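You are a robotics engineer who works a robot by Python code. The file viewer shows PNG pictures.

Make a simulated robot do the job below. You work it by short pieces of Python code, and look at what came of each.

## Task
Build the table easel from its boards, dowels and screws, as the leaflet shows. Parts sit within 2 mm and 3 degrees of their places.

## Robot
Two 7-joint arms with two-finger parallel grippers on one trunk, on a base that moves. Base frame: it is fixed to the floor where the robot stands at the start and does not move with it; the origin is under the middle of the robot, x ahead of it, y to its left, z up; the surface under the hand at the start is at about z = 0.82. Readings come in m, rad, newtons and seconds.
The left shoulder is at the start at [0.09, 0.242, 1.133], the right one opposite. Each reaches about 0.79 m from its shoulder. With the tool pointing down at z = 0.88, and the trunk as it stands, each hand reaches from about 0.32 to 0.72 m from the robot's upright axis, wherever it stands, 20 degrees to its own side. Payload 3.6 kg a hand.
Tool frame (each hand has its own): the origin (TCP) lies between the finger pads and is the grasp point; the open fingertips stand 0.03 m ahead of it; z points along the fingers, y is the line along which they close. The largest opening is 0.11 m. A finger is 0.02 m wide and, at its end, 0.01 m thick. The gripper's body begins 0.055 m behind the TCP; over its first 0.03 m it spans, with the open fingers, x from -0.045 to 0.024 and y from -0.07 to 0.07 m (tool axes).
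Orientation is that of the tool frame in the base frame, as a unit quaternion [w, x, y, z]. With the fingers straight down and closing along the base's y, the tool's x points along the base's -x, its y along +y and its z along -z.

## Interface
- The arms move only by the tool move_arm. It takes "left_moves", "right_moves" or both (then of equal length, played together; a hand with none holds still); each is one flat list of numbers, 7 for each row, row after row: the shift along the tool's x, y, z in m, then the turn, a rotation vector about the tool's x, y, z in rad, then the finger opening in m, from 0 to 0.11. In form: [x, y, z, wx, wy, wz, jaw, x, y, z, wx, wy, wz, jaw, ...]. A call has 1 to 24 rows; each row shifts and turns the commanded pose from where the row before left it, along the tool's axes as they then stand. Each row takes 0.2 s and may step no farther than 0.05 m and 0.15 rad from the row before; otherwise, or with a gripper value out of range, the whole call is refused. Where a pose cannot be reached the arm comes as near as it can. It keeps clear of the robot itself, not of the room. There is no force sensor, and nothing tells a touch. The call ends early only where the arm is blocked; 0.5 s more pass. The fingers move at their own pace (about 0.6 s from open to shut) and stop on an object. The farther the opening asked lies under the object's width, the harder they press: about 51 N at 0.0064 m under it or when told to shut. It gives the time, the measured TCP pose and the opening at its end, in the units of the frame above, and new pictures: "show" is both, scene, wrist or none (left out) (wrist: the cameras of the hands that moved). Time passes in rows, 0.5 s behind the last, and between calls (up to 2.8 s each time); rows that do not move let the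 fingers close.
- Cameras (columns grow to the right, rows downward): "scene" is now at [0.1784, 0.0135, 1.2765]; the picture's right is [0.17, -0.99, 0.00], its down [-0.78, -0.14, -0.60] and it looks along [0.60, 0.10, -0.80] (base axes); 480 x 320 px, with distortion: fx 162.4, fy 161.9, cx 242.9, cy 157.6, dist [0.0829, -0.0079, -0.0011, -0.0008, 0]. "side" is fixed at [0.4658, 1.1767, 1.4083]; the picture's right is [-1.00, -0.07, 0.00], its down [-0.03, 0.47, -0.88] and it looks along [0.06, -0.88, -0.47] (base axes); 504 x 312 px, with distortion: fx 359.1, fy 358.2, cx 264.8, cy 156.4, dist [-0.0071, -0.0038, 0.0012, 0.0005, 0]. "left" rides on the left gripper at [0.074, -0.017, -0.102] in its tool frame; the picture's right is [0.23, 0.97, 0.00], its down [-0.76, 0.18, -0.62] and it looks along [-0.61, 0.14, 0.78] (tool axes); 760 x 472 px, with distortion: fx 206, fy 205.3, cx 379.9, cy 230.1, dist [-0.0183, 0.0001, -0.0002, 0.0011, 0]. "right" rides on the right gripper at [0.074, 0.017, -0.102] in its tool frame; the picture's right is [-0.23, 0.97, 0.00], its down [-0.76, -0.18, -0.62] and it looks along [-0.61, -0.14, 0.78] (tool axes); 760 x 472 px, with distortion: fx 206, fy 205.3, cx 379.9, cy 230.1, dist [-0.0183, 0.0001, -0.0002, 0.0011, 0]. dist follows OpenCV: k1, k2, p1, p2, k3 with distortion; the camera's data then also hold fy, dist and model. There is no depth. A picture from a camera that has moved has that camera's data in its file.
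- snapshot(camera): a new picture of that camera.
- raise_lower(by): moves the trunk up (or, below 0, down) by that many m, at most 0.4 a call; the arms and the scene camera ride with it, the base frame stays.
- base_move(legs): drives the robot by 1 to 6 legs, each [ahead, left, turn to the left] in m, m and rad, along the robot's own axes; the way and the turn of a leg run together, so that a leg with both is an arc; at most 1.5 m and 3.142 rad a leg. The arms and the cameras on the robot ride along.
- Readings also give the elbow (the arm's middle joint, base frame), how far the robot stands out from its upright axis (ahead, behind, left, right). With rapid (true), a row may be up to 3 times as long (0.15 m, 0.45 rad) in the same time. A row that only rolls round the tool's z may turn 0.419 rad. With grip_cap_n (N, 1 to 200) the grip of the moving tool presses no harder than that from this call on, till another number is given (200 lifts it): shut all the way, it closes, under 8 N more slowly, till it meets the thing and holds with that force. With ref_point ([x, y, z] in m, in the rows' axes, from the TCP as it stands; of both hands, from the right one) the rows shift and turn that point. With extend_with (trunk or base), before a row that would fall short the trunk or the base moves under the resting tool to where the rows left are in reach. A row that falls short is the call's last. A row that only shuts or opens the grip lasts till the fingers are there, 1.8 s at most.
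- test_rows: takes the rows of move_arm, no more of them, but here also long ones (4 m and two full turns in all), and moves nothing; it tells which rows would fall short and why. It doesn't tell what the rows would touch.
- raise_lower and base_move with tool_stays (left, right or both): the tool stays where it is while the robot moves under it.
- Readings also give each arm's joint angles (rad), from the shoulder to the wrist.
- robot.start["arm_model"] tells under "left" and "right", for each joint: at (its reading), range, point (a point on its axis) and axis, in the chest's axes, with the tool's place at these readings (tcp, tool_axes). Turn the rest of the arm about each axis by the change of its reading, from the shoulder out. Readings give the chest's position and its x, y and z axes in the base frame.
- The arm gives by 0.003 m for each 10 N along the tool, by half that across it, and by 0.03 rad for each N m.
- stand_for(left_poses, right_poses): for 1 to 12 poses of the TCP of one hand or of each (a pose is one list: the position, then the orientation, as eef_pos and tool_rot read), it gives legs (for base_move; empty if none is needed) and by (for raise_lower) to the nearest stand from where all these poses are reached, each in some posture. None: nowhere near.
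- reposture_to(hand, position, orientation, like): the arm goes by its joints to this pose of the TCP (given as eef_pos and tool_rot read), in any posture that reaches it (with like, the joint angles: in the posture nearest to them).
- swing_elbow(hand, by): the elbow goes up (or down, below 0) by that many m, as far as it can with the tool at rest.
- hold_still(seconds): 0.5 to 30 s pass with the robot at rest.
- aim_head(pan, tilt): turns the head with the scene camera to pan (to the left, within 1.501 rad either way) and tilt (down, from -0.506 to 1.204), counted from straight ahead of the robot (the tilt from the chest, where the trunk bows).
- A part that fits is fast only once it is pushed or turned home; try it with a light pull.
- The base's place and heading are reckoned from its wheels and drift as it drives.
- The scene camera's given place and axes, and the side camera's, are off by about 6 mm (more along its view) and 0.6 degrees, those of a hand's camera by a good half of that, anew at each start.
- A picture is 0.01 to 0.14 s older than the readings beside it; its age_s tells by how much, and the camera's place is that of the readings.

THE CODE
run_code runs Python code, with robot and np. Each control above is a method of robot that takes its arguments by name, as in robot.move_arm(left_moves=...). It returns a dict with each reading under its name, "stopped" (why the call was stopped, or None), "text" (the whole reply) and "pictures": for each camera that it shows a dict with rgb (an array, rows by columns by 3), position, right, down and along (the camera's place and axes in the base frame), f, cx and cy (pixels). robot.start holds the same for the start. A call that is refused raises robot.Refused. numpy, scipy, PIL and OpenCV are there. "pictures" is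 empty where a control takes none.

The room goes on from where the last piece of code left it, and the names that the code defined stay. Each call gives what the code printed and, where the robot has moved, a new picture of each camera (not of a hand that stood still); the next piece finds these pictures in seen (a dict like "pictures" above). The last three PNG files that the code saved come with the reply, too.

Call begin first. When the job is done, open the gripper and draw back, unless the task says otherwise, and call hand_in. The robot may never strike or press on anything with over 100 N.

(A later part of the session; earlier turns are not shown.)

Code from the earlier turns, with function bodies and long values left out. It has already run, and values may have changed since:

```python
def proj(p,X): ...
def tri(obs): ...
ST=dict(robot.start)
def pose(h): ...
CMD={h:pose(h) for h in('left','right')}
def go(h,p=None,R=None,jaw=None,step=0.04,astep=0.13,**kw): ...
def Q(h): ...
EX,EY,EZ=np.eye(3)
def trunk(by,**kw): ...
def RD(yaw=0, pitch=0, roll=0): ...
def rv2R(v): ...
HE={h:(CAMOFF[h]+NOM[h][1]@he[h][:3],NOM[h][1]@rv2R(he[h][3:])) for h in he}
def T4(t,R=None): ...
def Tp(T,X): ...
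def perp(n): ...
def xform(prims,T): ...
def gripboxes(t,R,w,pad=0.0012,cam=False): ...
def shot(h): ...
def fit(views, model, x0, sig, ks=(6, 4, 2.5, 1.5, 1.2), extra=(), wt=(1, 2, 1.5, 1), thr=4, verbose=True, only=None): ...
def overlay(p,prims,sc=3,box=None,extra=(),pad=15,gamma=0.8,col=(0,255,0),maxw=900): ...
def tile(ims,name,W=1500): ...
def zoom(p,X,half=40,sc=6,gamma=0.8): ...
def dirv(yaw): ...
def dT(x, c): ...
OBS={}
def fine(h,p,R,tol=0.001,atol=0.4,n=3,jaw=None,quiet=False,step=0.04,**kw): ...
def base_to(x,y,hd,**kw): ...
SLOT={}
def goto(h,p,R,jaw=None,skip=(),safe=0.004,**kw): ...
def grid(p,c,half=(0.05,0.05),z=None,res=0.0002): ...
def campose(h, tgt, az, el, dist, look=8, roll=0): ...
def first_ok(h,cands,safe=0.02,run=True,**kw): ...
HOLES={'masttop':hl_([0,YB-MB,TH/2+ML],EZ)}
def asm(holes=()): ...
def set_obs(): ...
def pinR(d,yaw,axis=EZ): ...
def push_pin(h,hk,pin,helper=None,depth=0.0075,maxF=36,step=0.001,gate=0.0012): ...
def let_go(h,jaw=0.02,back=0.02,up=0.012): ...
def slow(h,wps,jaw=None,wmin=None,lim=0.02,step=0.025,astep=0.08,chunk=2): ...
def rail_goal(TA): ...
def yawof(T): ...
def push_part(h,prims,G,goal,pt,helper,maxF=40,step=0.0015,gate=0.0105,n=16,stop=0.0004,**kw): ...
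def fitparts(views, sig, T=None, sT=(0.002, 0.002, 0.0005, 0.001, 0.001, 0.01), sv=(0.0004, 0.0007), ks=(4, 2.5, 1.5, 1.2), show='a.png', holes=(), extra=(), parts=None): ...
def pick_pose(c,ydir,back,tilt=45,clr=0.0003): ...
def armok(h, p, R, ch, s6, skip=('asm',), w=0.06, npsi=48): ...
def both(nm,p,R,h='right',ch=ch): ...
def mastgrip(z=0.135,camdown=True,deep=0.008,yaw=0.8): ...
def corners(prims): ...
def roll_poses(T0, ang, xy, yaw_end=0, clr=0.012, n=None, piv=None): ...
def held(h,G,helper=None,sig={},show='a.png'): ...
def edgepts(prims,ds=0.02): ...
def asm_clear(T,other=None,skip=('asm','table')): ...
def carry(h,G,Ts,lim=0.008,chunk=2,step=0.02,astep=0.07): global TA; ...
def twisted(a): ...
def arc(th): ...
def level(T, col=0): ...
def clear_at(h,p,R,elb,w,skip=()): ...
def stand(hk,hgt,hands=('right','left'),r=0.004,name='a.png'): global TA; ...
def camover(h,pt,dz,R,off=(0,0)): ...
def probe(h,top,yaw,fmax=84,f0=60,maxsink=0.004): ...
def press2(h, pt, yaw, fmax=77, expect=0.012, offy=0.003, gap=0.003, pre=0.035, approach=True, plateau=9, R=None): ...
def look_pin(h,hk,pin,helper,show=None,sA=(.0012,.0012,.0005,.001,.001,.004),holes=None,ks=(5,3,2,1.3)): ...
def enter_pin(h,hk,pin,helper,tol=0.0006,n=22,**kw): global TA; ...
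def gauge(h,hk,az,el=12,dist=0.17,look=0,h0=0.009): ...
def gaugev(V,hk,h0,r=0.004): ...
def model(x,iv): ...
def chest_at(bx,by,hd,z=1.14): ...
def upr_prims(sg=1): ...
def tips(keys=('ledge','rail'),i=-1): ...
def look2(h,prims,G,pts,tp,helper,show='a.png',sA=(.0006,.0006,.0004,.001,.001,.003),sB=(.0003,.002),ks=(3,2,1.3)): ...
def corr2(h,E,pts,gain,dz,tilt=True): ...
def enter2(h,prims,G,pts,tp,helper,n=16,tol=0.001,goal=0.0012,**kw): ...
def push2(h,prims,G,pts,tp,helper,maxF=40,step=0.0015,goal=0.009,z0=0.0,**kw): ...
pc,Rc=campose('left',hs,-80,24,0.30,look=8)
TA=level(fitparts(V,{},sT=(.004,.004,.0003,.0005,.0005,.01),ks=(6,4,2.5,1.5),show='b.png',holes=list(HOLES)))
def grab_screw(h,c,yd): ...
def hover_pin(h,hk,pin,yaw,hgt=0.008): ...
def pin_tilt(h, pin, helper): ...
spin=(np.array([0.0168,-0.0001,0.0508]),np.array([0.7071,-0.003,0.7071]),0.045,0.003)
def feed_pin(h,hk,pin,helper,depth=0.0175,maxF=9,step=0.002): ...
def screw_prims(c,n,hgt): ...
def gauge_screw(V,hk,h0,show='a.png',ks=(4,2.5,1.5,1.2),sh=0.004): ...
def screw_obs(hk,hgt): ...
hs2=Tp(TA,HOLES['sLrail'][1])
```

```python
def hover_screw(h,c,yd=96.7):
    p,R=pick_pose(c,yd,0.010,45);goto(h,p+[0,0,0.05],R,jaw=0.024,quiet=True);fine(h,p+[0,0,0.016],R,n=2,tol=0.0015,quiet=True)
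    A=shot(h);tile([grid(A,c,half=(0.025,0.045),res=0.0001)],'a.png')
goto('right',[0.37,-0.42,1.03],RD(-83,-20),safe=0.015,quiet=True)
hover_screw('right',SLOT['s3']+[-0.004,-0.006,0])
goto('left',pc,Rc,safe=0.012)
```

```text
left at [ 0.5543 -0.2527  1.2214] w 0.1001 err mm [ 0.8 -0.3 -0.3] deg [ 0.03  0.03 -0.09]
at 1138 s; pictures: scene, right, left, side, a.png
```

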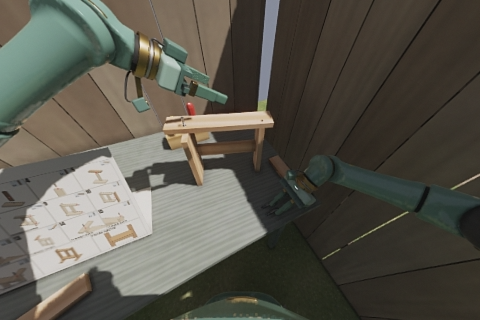

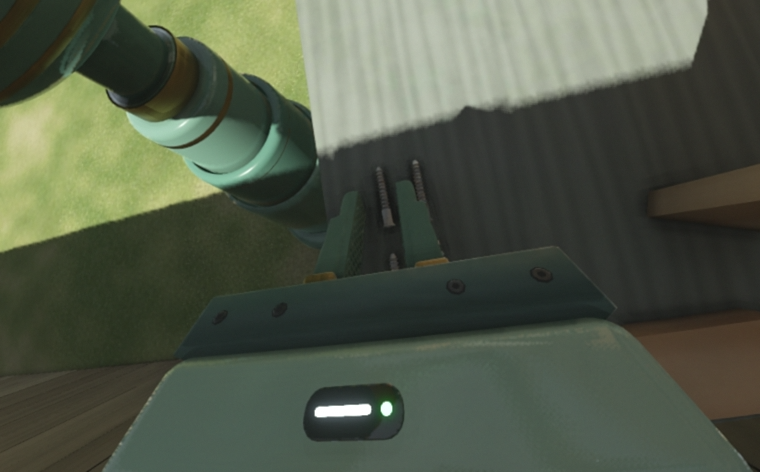

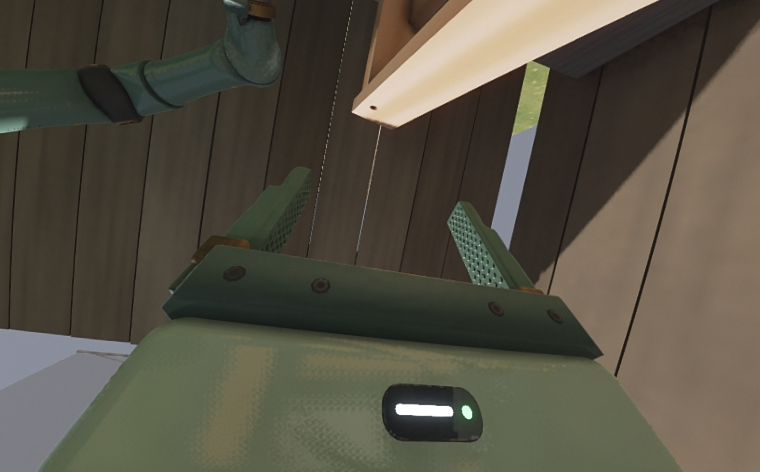

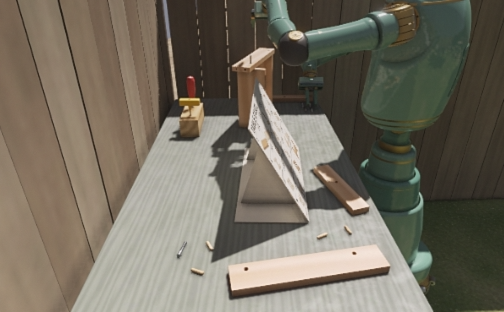

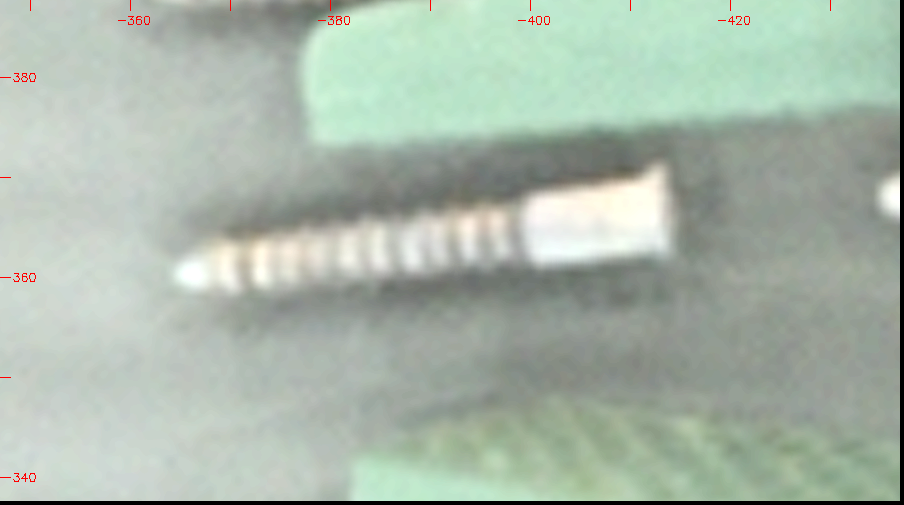

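```python
spin,im=grab_screw('right',(0.3635,-0.3892),97.2);spin=(spin[0]-spin[1]*0.0005,spin[1],0.045,0.003);print(spin)
goto('right',[0.38,-0.42,1.12],RD(-45,0),safe=0.015,quiet=True)
goto('right',[0.48,-0.42,1.17],RD(0,45),safe=0.015,quiet=True)
hover_pin('right','sLrail',spin,0)
if enter_pin('right','sLrail',spin,'left',tol=0.0008,ks=(3,2,1.3)):
    dep,F=feed_pin('right','sLrail',spin,'left')
    if dep>0.014:
        let_go('right',jaw=0.024,back=0.03,up=0.015);hg=gauge_screw([shot('right'),shot('left')],'sLrail',0.029,ks=(5,4,2.5,1.5));screw_obs('sLrail',0.029)
```

```text
width 0.0053 0.0053
 fit: pts [(10, 17)] med px 0.15
  inhand [-0.842  -0.0938  0.8235] [0.1872 0.3603 9.8759]
(array([ 0.0167, -0.0001,  0.0514]), array([0.7071, 0.0008, 0.7071]), 0.045, 0.003)
  entered [[1.0, 1.9, -6.1], [0.1, 1.2, -3.1], [0.6, 0.3, -2.5], [0.1, 0.4, -0.8], [0.4, 0.0, -0.0], [-0.1, 0.0, 0.9]]
  feed [(2.6, 1, [-0.8, -1.2]), (4.8, 0, [-2.1, 0.0]), (4.8, 9, [-1.0, 0.1])]
at 1152 s; pictures: scene, right, side, a.png, b.png
```

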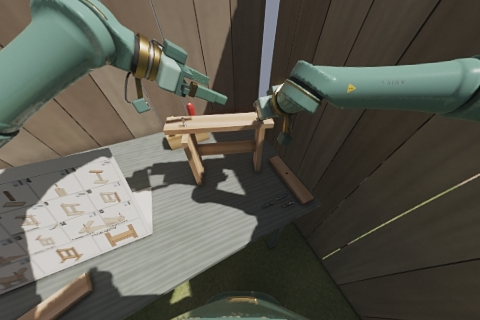

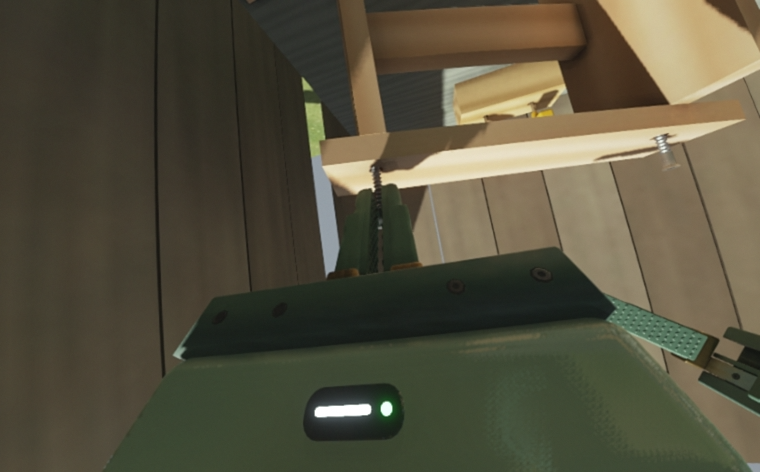

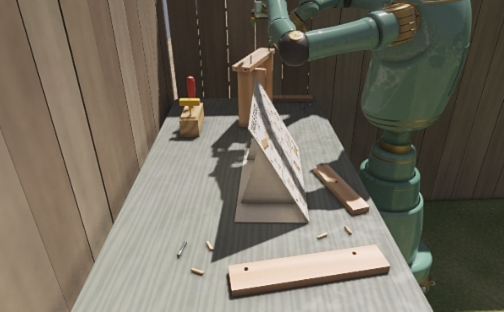

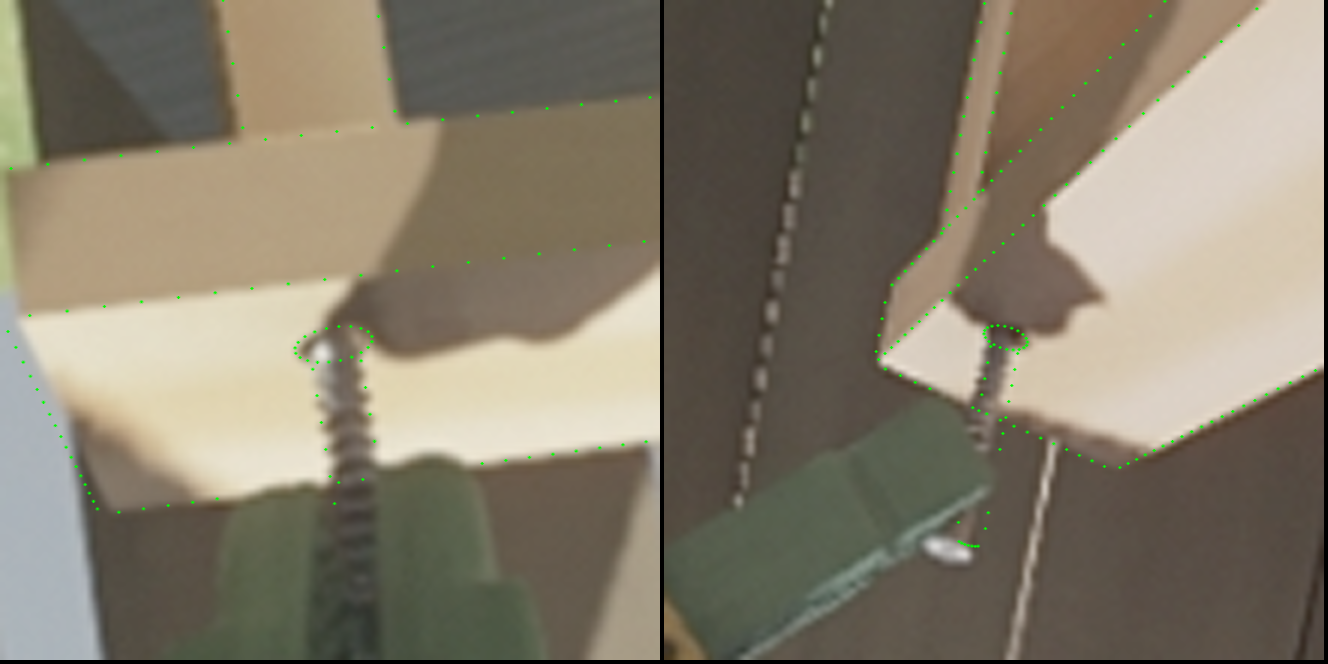

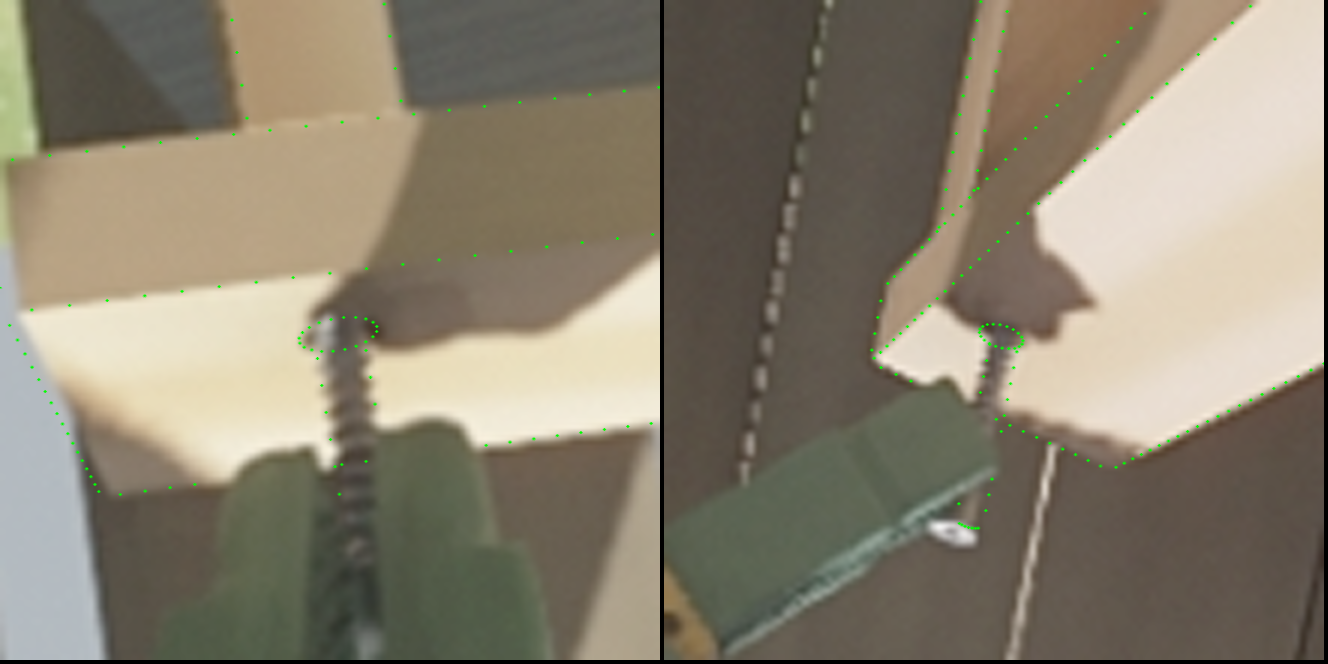

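```python
sp2=pin_tilt('right',spin,'left');spin=(sp2[0]*[1,0,1]+[0,-0.0001,0],sp2[1],0.045,0.003);print(spin)
go('right',push_pin.rest,quiet=True,check=False)
dep,F=feed_pin('right','sLrail',spin,'left',maxF=13)
if dep>0.014:
    let_go('right',jaw=0.024,back=0.03,up=0.015);hg=gauge_screw([shot('right'),shot('left')],'sLrail',0.029,ks=(5,4,2.5,1.5));screw_obs('sLrail',0.029)
```

```text
pin [1.3 0.1] [-0.1  0.4 -0.1 -1.  -0.2  0.7  1.1  0.4 -0.3] sd 1.0
(array([ 0.0174, -0.0001,  0.0506]), array([ 0.7224, -0.0011,  0.6915]), 0.045, 0.003)
  feed [(4.5, 10, [0.1, 0.0]), (4.8, 17, [-0.4, 0.1])]
at 1154 s; pictures: scene, side, b.png
```

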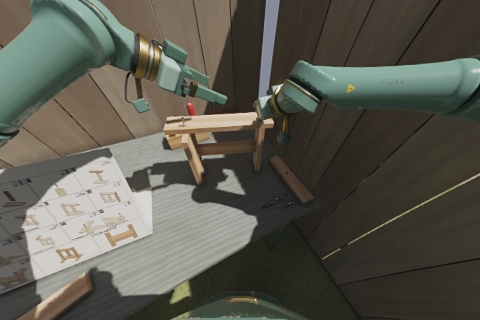

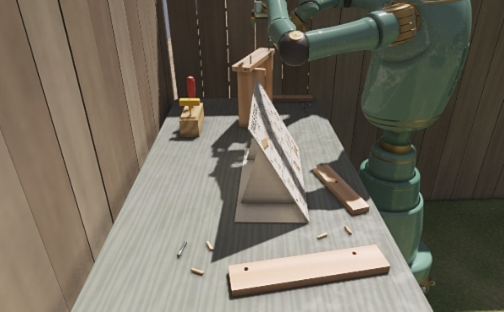

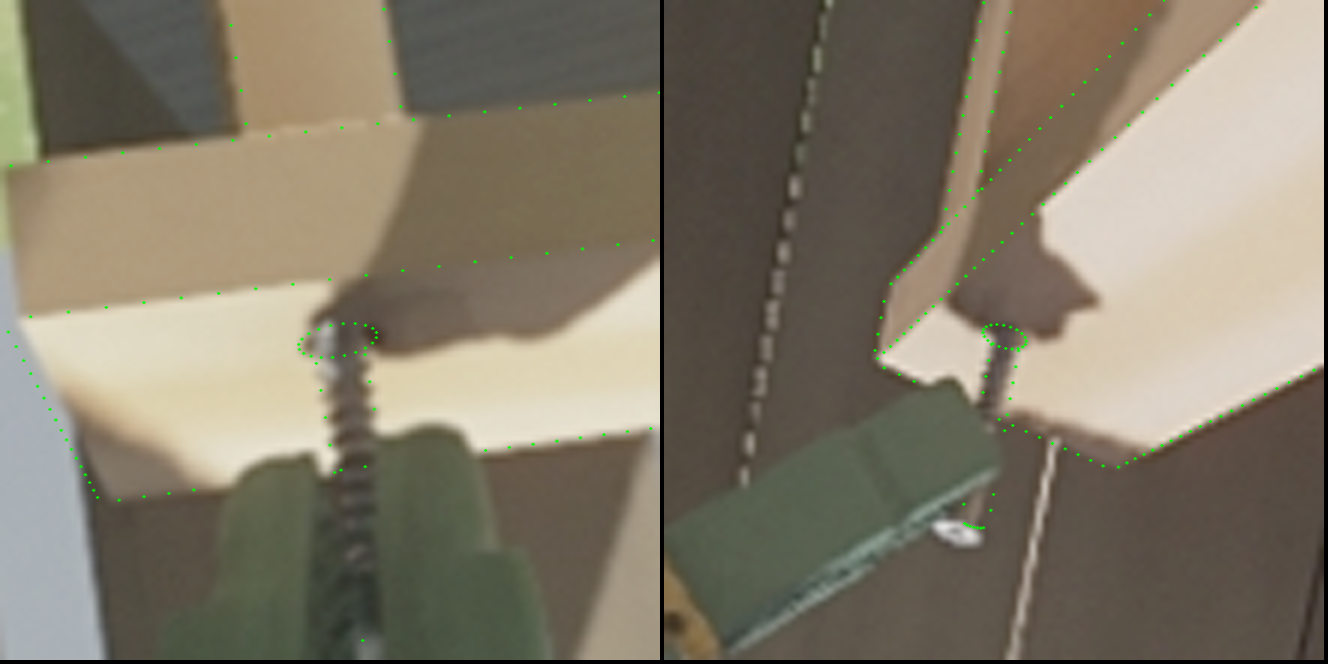

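```python
go('right',push_pin.rest+[0,0,0.012],quiet=True,check=False,step=0.005)
def pin_tilt(h,pin,helper):
    tip,d,L,r=pin;V=[shot(h),shot(helper)];t,R=V[0]['T'];g=tip-d*0.033;up=np.cross(EY,d)
    V[0]['occ']=gripboxes(t,R,2*r,0.0003)+V[0]['occ'][5:];V[1]['occ']=V[1]['occ'][:5]+gripboxes(t,R,2*r,0.0006,True)
    def geo(x): dd=rv2R(EY*x[0]+up*x[1])@d;return g+dd*(0.033+x[2])+up*x[3]+EY*x[4],dd
    def model(x,iv):
        tp,dd=geo(x);pr=xform([('cyl',tp-dd*L,tp-dd*0.003,r),('hole',tp-dd*0.049,-dd,0.0049)],T4(t,R))+xform(asm(),dT(np.r_[x[5:8],0,0,0],t)@TA)
        return xform(pr,T4(x[8:11])) if iv else pr
    x=fit(V,model,np.zeros(11),[.04,.005,.001,.001,.0002]+[.001]*3+[.0005]*3,ks=(4,3,2,1.5),verbose=False,wt=(1,2,2,0.01));print('  pin',np.degrees(x[:2]).round(1),(x[2:]*1000).round(1),'sd',np.degrees(fit.sd[0]).round(1))
    P=Tp(T4(t,R),tip-d*0.018);tile([overlay(p,model(x,i),sc=9,box=tuple(int(a) for a in np.r_[np.clip(proj(p,P)-35,0,None),proj(p,P)+35]),gamma=0.6) for i,p in enumerate(V)],'b.png')
    return (*geo(x),L,r)
spin=pin_tilt('right',spin,'left');print(spin)
```

```text
pin [-4.4  0. ] [ 1.2  2.   0.  -0.2 -0.1  0.1  0.4 -0.4  0.3] sd 0.4
(array([ 0.0178, -0.0001,  0.0518]), array([ 0.6678, -0.0016,  0.7443]), 0.045, 0.003)
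at 1155 s; pictures: scene, right, side, b.png
```

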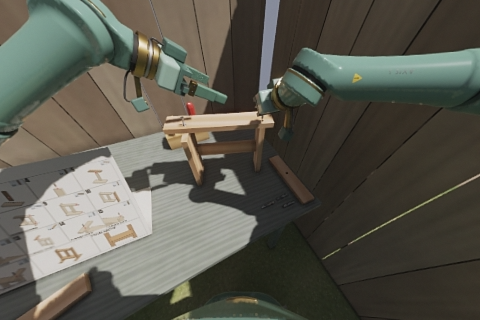

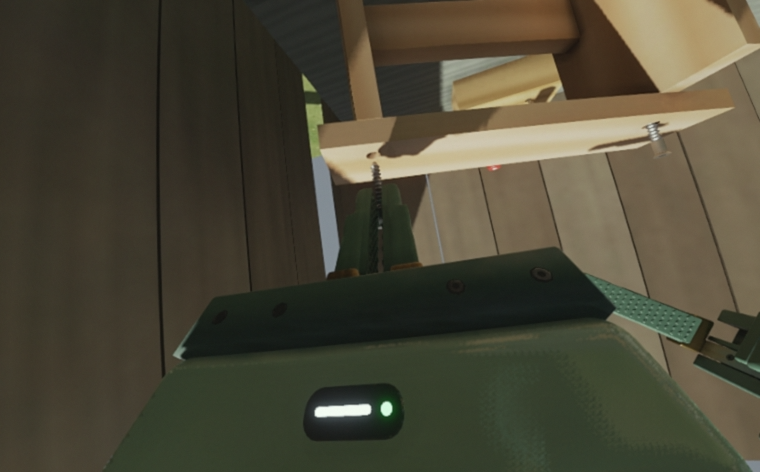

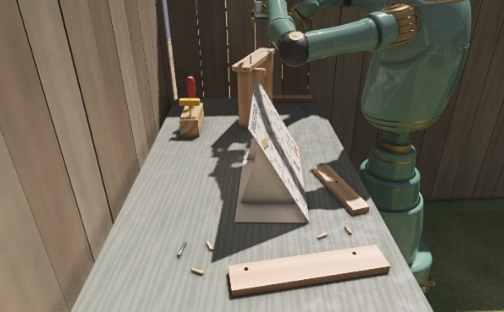

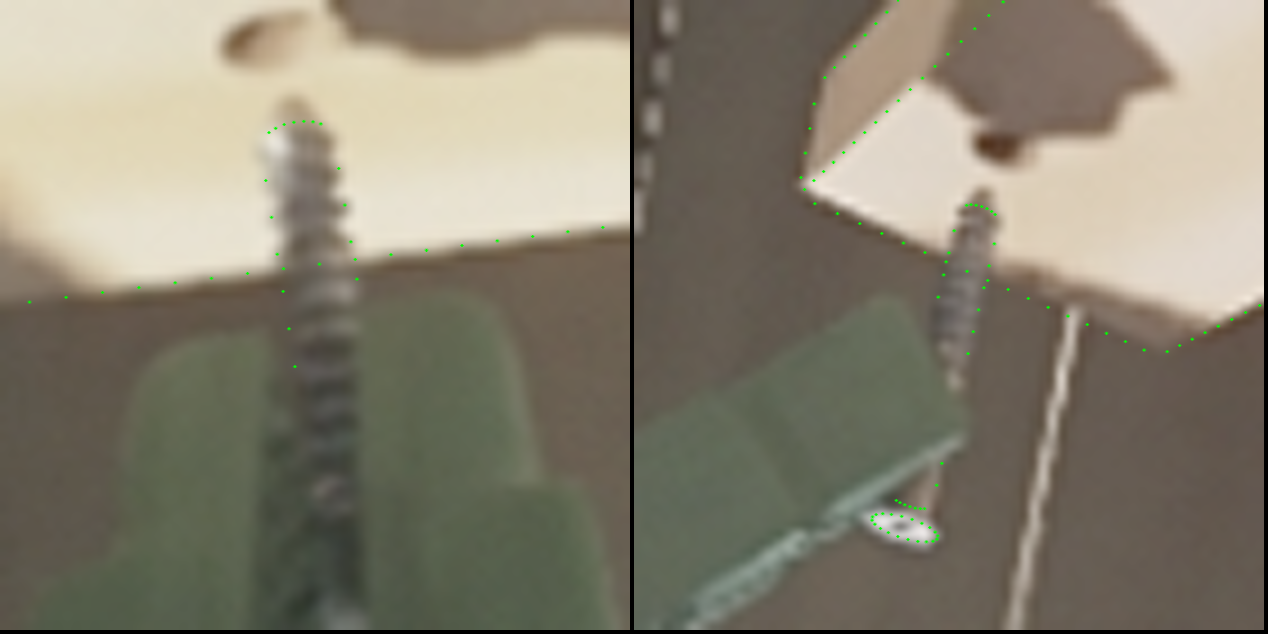

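```python
def do_screw(hk,spin,yaw=0):
    R=pinR(spin[1],yaw,EZ);hw=Tp(TA,HOLES[hk][1]);fine('right',hw+EZ*0.007-R@spin[0],R,tol=0.002,n=2,quiet=True,skip=('asm',),step=0.01)
    if enter_pin('right',hk,spin,'left',tol=0.0007,ks=(3,2,1.3)):
        dep,F=feed_pin('right',hk,spin,'left',maxF=13)
        if dep>0.014:
            let_go('right',jaw=0.024,back=0.03,up=0.015);hg=gauge_screw([shot('right'),shot('left')],hk,0.029,ks=(5,4,2.5,1.5));screw_obs(hk,0.029);return True
do_screw('sLrail',spin)
```

```text
entered [[-1.0, 1.5, -6.2], [0.7, 0.5, -2.3], [-0.3, -0.3, -1.9], [0.1, 0.5, -0.2], [-0.6, -0.9, 1.0]]
  feed [(2.7, 1, [-1.6, -1.7]), (5.5, -2, [-0.8, -0.9]), (5.9, 5, [-0.6, -0.4]), (9.6, -3, [-1.2, -0.6]), (10.5, 2, [-1.3, -0.5]), (12.4, 3, [-0.8, -0.5]), (13.7, 6, [-0.4, -0.4]), (16.7, 1, [-1.3, -0.2]), (16.9, 5, [-1.3, -0.2]), (17.4, 7, [-1.3, -0.3])]
  screw sLrail height 29.2 tilt [ 1.  -2.2] off [ 0.4 -0.6] frame [-0.7 -1.5  0.5] -0.34
at 1167 s; pictures: scene, right, side, b.png, a.png
```

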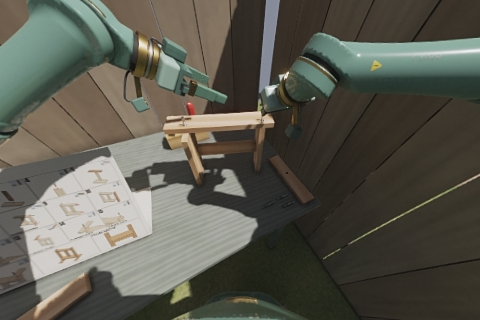

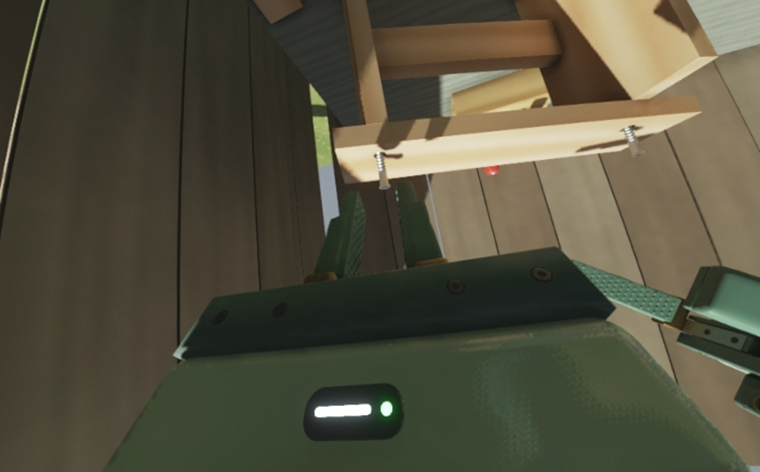

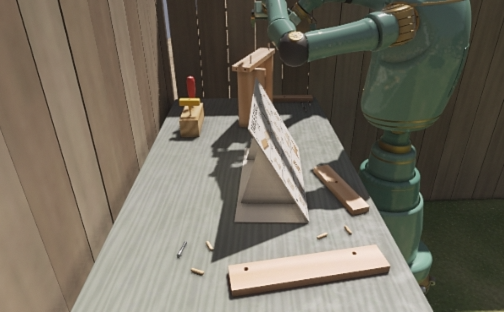

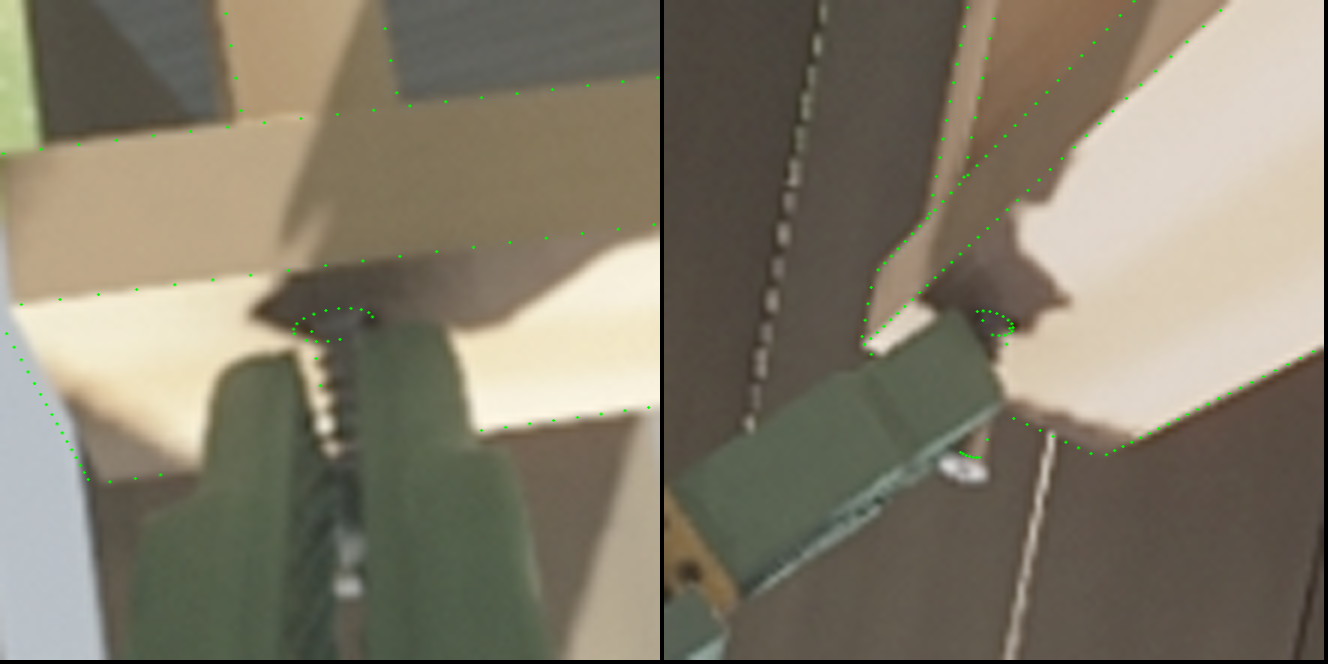

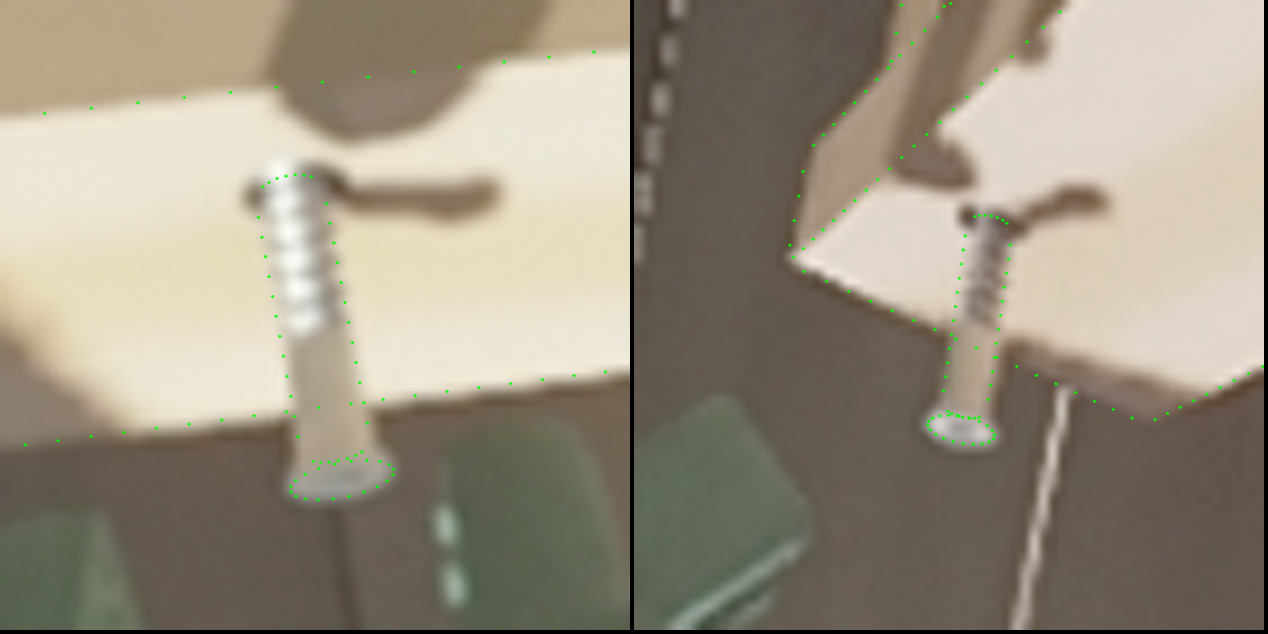

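```python
TA=level(gauge_screw.TA);set_obs();head=gauge_screw.top.copy();print(head)
goto('left',CMD['left'][0]+[0.02,0.15,0.03],CMD['left'][1],quiet=True)
goto('right',[0.44,-0.41,1.17],RD(-20,10),safe=0.01,quiet=True,jaw=0.06)
R=RD(-192,0);p=head+[0,0,0.062]+dirv(168)*-0.012-R@HE['right'][0];print(p)
goto('right',[0.44,-0.40,1.17],R,safe=0.01,quiet=True);goto('right',p,R,safe=0.008,step=0.02)
v=shot('right');tile([zoom(v,head,24,14,0.8),grid(v,head,half=(0.01,0.01),z=head[2],res=0.00003)],'a.png')
```

```text
[ 0.5618 -0.4139  1.1131]
[ 0.5073 -0.3858  1.0774]
right at [ 0.5089 -0.3868  1.0734] w 0.0606 err mm [ 1.6 -1.  -4. ] deg [-0.15 -0.33  0.07]
at 1177 s; pictures: scene, right, left, side, a.png
```

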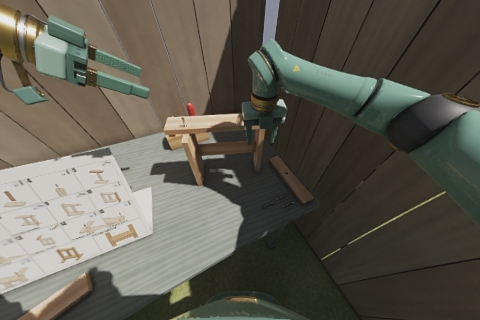

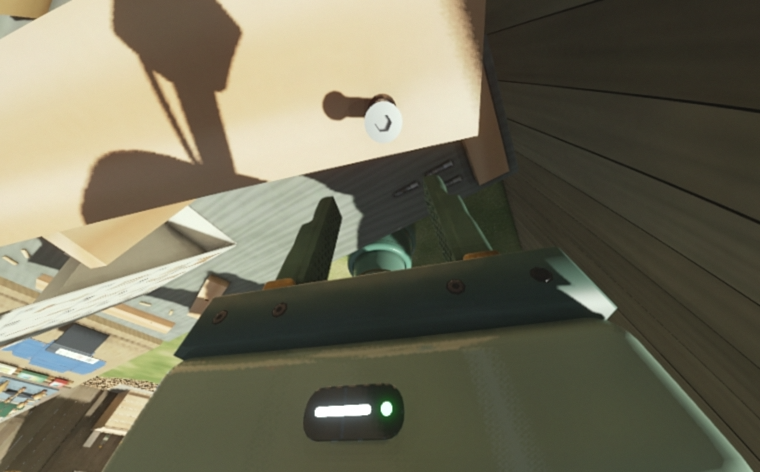

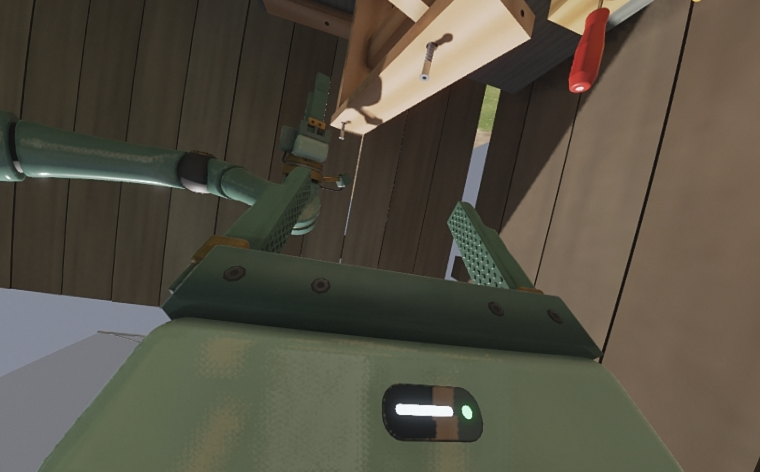

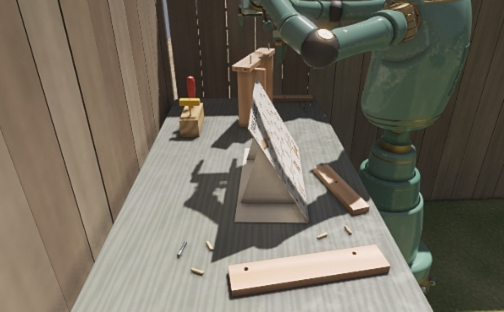

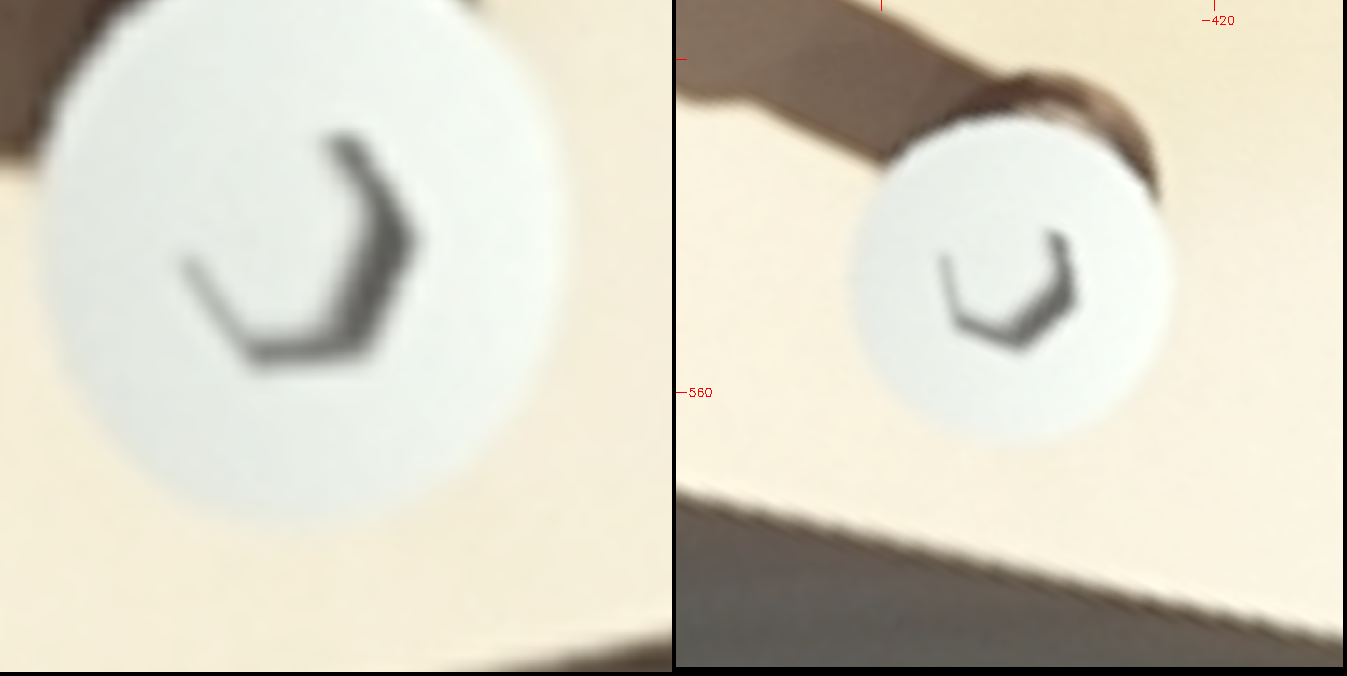

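```python
goto('right',[0.47,-0.39,1.2],R,safe=0.008,step=0.02,quiet=True)
print(OBS['tools'],OBS['block'])
g=np.array([0.851,-0.108,0.965])
for bx,by,hd,z in[(0.10,-0.02,50,1.256),(0.10,-0.02,35,1.256),(0.09,0.05,35,1.256),(0.09,0.05,45,1.256),(0.10,-0.05,45,1.2),(0.09,0.05,35,1.2)]:
    ch=chest_at(bx,by,hd,z);print(bx,by,hd,z,armok('right',g,RD(7,0),ch,1,skip=('tools',)))
```

```text
[('box', array([[ 0.9932, -0.1167,  0.    ,  0.865 ],
       [ 0.1167,  0.9932,  0.    , -0.2   ],
       [ 0.    ,  0.    ,  1.    ,  0.96  ],
       [ 0.    ,  0.    ,  0.    ,  1.    ]]), (0.04, 0.04, 0.125)), ('box', array([[ 0.9932, -0.1167,  0.    ,  0.851 ],
       [ 0.1167,  0.9932,  0.    , -0.108 ],
       [ 0.    ,  0.    ,  1.    ,  0.925 ],
       [ 0.    ,  0.    ,  0.    ,  1.    ]]), (0.095, 0.03, 0.06))] [('box', array([[ 0.9913, -0.1312,  0.    ,  0.8576],
       [ 0.1312,  0.9913,  0.    , -0.148 ],
       [ 0.    ,  0.    ,  1.    ,  0.8557],
       [ 0.    ,  0.    ,  0.    ,  1.    ]]), (np.float64(0.0699998619672463), np.float64(0.19032448115088768), np.float64(0.07006746205219451)))]
0.1 -0.02 50 1.256 (0.9, 0.69, np.float64(0.062), array([1.5, 0.3, 1.8, 1.1, 1.1, 1.6, 2. ]), array([0.59, 0.01, 1.21]))
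0.1 -0.02 35 1.256 (0.9, 0.53, np.float64(0.052), array([1.5, 0.1, 1.7, 0.7, 1.1, 1.7, 2.3]), array([ 0.57, -0.07,  1.2 ]))
0.09 0.05 35 1.256 (0.9, 0.6, np.float64(0.054), array([1.5, 0.3, 1.6, 0.6, 1.2, 1.7, 2.2]), array([ 0.57, -0.05,  1.2 ]))
0.09 0.05 45 1.256 (0.9, 0.77, np.float64(0.056), array([1.5, 0.4, 1.7, 0.9, 1.1, 1.7, 2. ]), array([0.59, 0.01, 1.21]))
0.1 -0.05 45 1.2 (0.9, 0.53, np.float64(0.054), array([1.7, 0.1, 1.8, 1.1, 0.9, 1.7, 2. ]), array([ 0.58, -0.  ,  1.2 ]))
0.09 0.05 35 1.2 (0.9, 0.61, np.float64(0.06), array([1.8, 0.2, 1.9, 0.9, 0.8, 1.6, 2.1]), array([ 0.58, -0.01,  1.21]))
at 1179 s; pictures: scene, right, side
```

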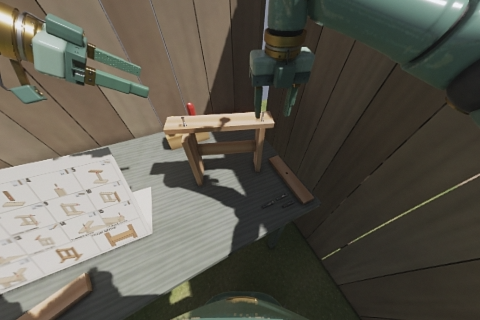

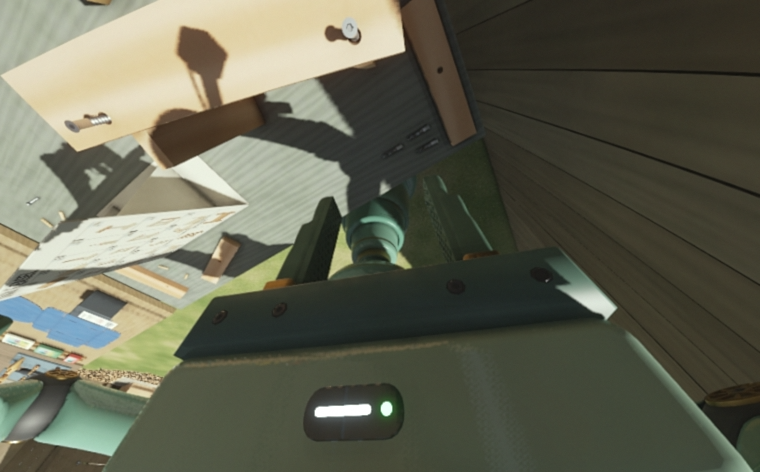

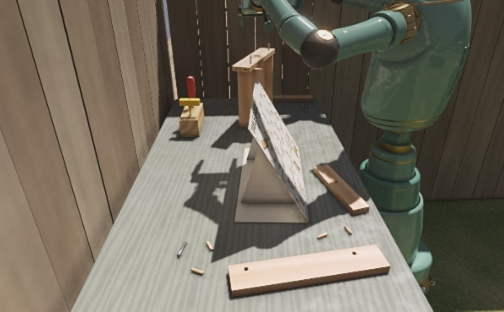

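```python
goto('left',[0.42,0.0,1.27],RD(-45,20),safe=0.01,quiet=True)
goto('right',[0.47,-0.39,1.23],RD(-110,0),safe=0.01,quiet=True)
trunk(0.05)
base_to(0.09,-0.01,-18);base_to(0.095,-0.01,46)
print(pose('left')[0],ST['left_elbow'],pose('right')[0],ST['right_elbow'],Q('right'),ST['stands out'])
```

```text
chest [0.0552, -0.1741, 1.3077] [-0.42, 0.343] None {}
base [0.0947, -0.0026, -0.315] None {}
base [0.09, -0.0127, 0.796] None {}
[0.1087 0.4091 1.3203] [-0.1907, 0.4616, 1.3516] [0.4824 0.2838 1.2779] [0.5335, -0.0023, 1.4395] [ 2.103  0.305 -1.752  1.391 -1.784  1.974 -1.145] [0.54, 0.303, 0.606, 0.377]
at 1191 s; pictures: scene, right, left, side
```

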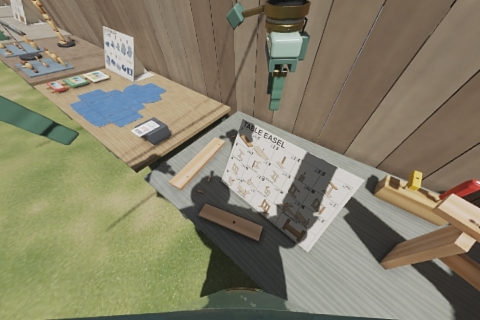

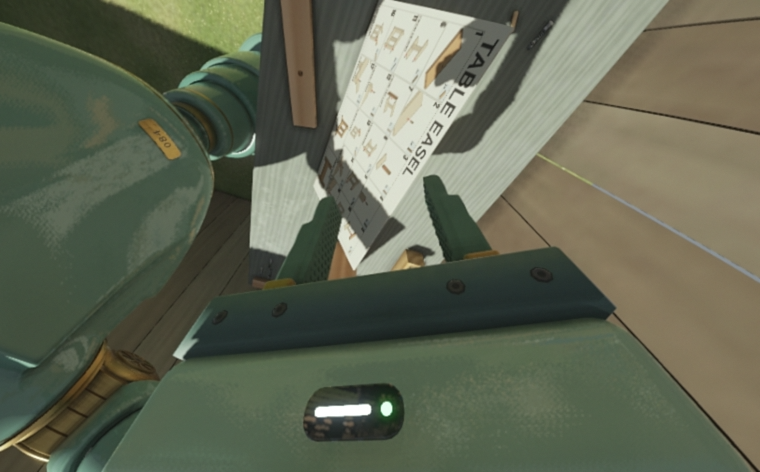

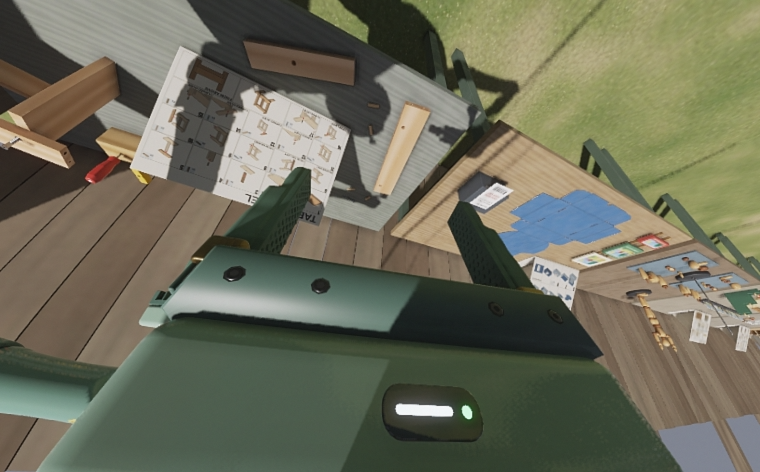

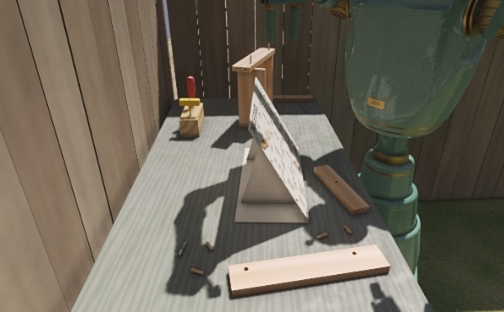

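```python
w=first_ok('right',[[([0.70,0.05,1.22],RD(-70,0)),([0.80,-0.07,1.10],RD(-80,0))]],safe=0.015,run=False);slow('right',w,jaw=0.11,lim=0.012,step=0.04,chunk=3)
K=[shot('right')]
w=first_ok('right',[[([0.79,-0.03,1.01],RD(-60,15))]],safe=0.012,run=False);slow('right',w,lim=0.012,step=0.03,chunk=2);K.append(shot('right'))
kc=np.array([0.851,-0.108,0.94]);tile([zoom(v,kc,70,5,0.8) for v in K],'a.png')
```

```text
ok, clearance 0.09
right at [ 0.8    -0.07    1.0985] [ 1.913  1.234 -2.028  1.304 -1.946  1.691 -1.431] elb [0.5859, -0.2651, 1.3298] clear 0.161 sLledge w 0.1099
ok, clearance 0.064
right at [ 0.7907 -0.0309  1.0091] [ 1.745  1.021 -2.145  1.311 -2.054  1.497 -1.422] elb [0.6018, -0.1975, 1.3116] clear 0.122 sLledge w 0.1099
at 1199 s; pictures: scene, right, side, a.png
```

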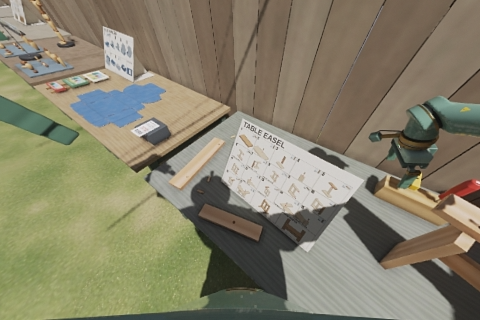

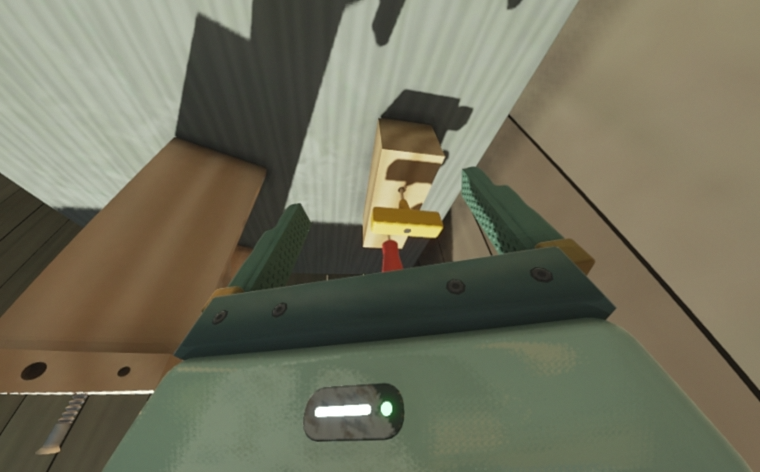

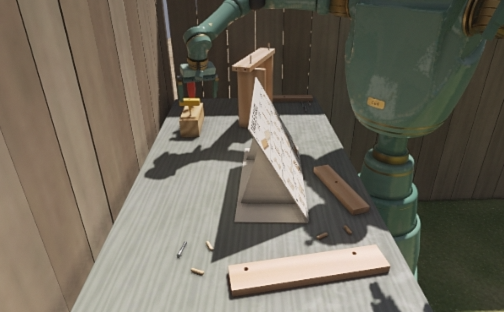

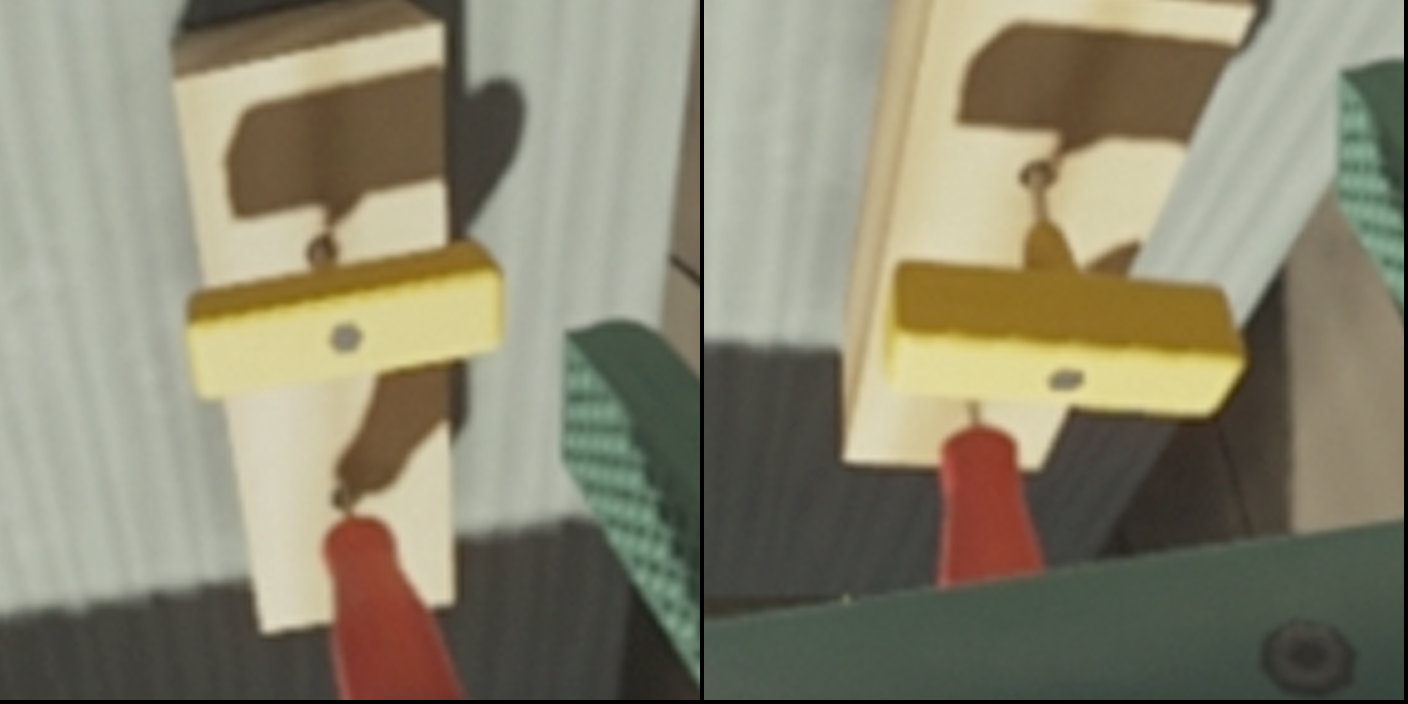

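```python
w=first_ok('right',[[([0.785,-0.06,1.03],RD(-30,15)),([0.79,-0.10,1.02],RD(0,20))]],safe=0.012,run=False);slow('right',w,lim=0.012,step=0.03,chunk=2);K.append(shot('right'))
def uz(v,X,half,sc,u,vv): c=proj(v,X);return (c[0]-half+u/sc,c[1]-half+vv/sc)
dot=tri([(K[0],uz(K[0],kc,70,5,345,338)),(K[1],uz(K[1],kc,70,5,1066-704,379))]);bh=tri([(K[0],uz(K[0],kc,70,5,322,250)),(K[1],uz(K[1],kc,70,5,1038-704,175))]);print(dot,bh)
tile([zoom(K[2],kc,70,8,0.8)],'a.png')
```

```text
clear 0.001
Traceback (most recent call last):
  File "code188", line 1, in <module>
    w=first_ok('right',[[([0.785,-0.06,1.03],RD(-30,15)),([0.79,-0.10,1.02],RD(0,20))]],safe=0.012,run=False);slow('right',w,lim=0.012,step=0.03,chunk=2);K.append(shot('right'))
  File "code76", line 17, in first_ok
    raise Halt('no way')
Halt: no way
at 1199 s; pictures: none, as the robot has not moved
```

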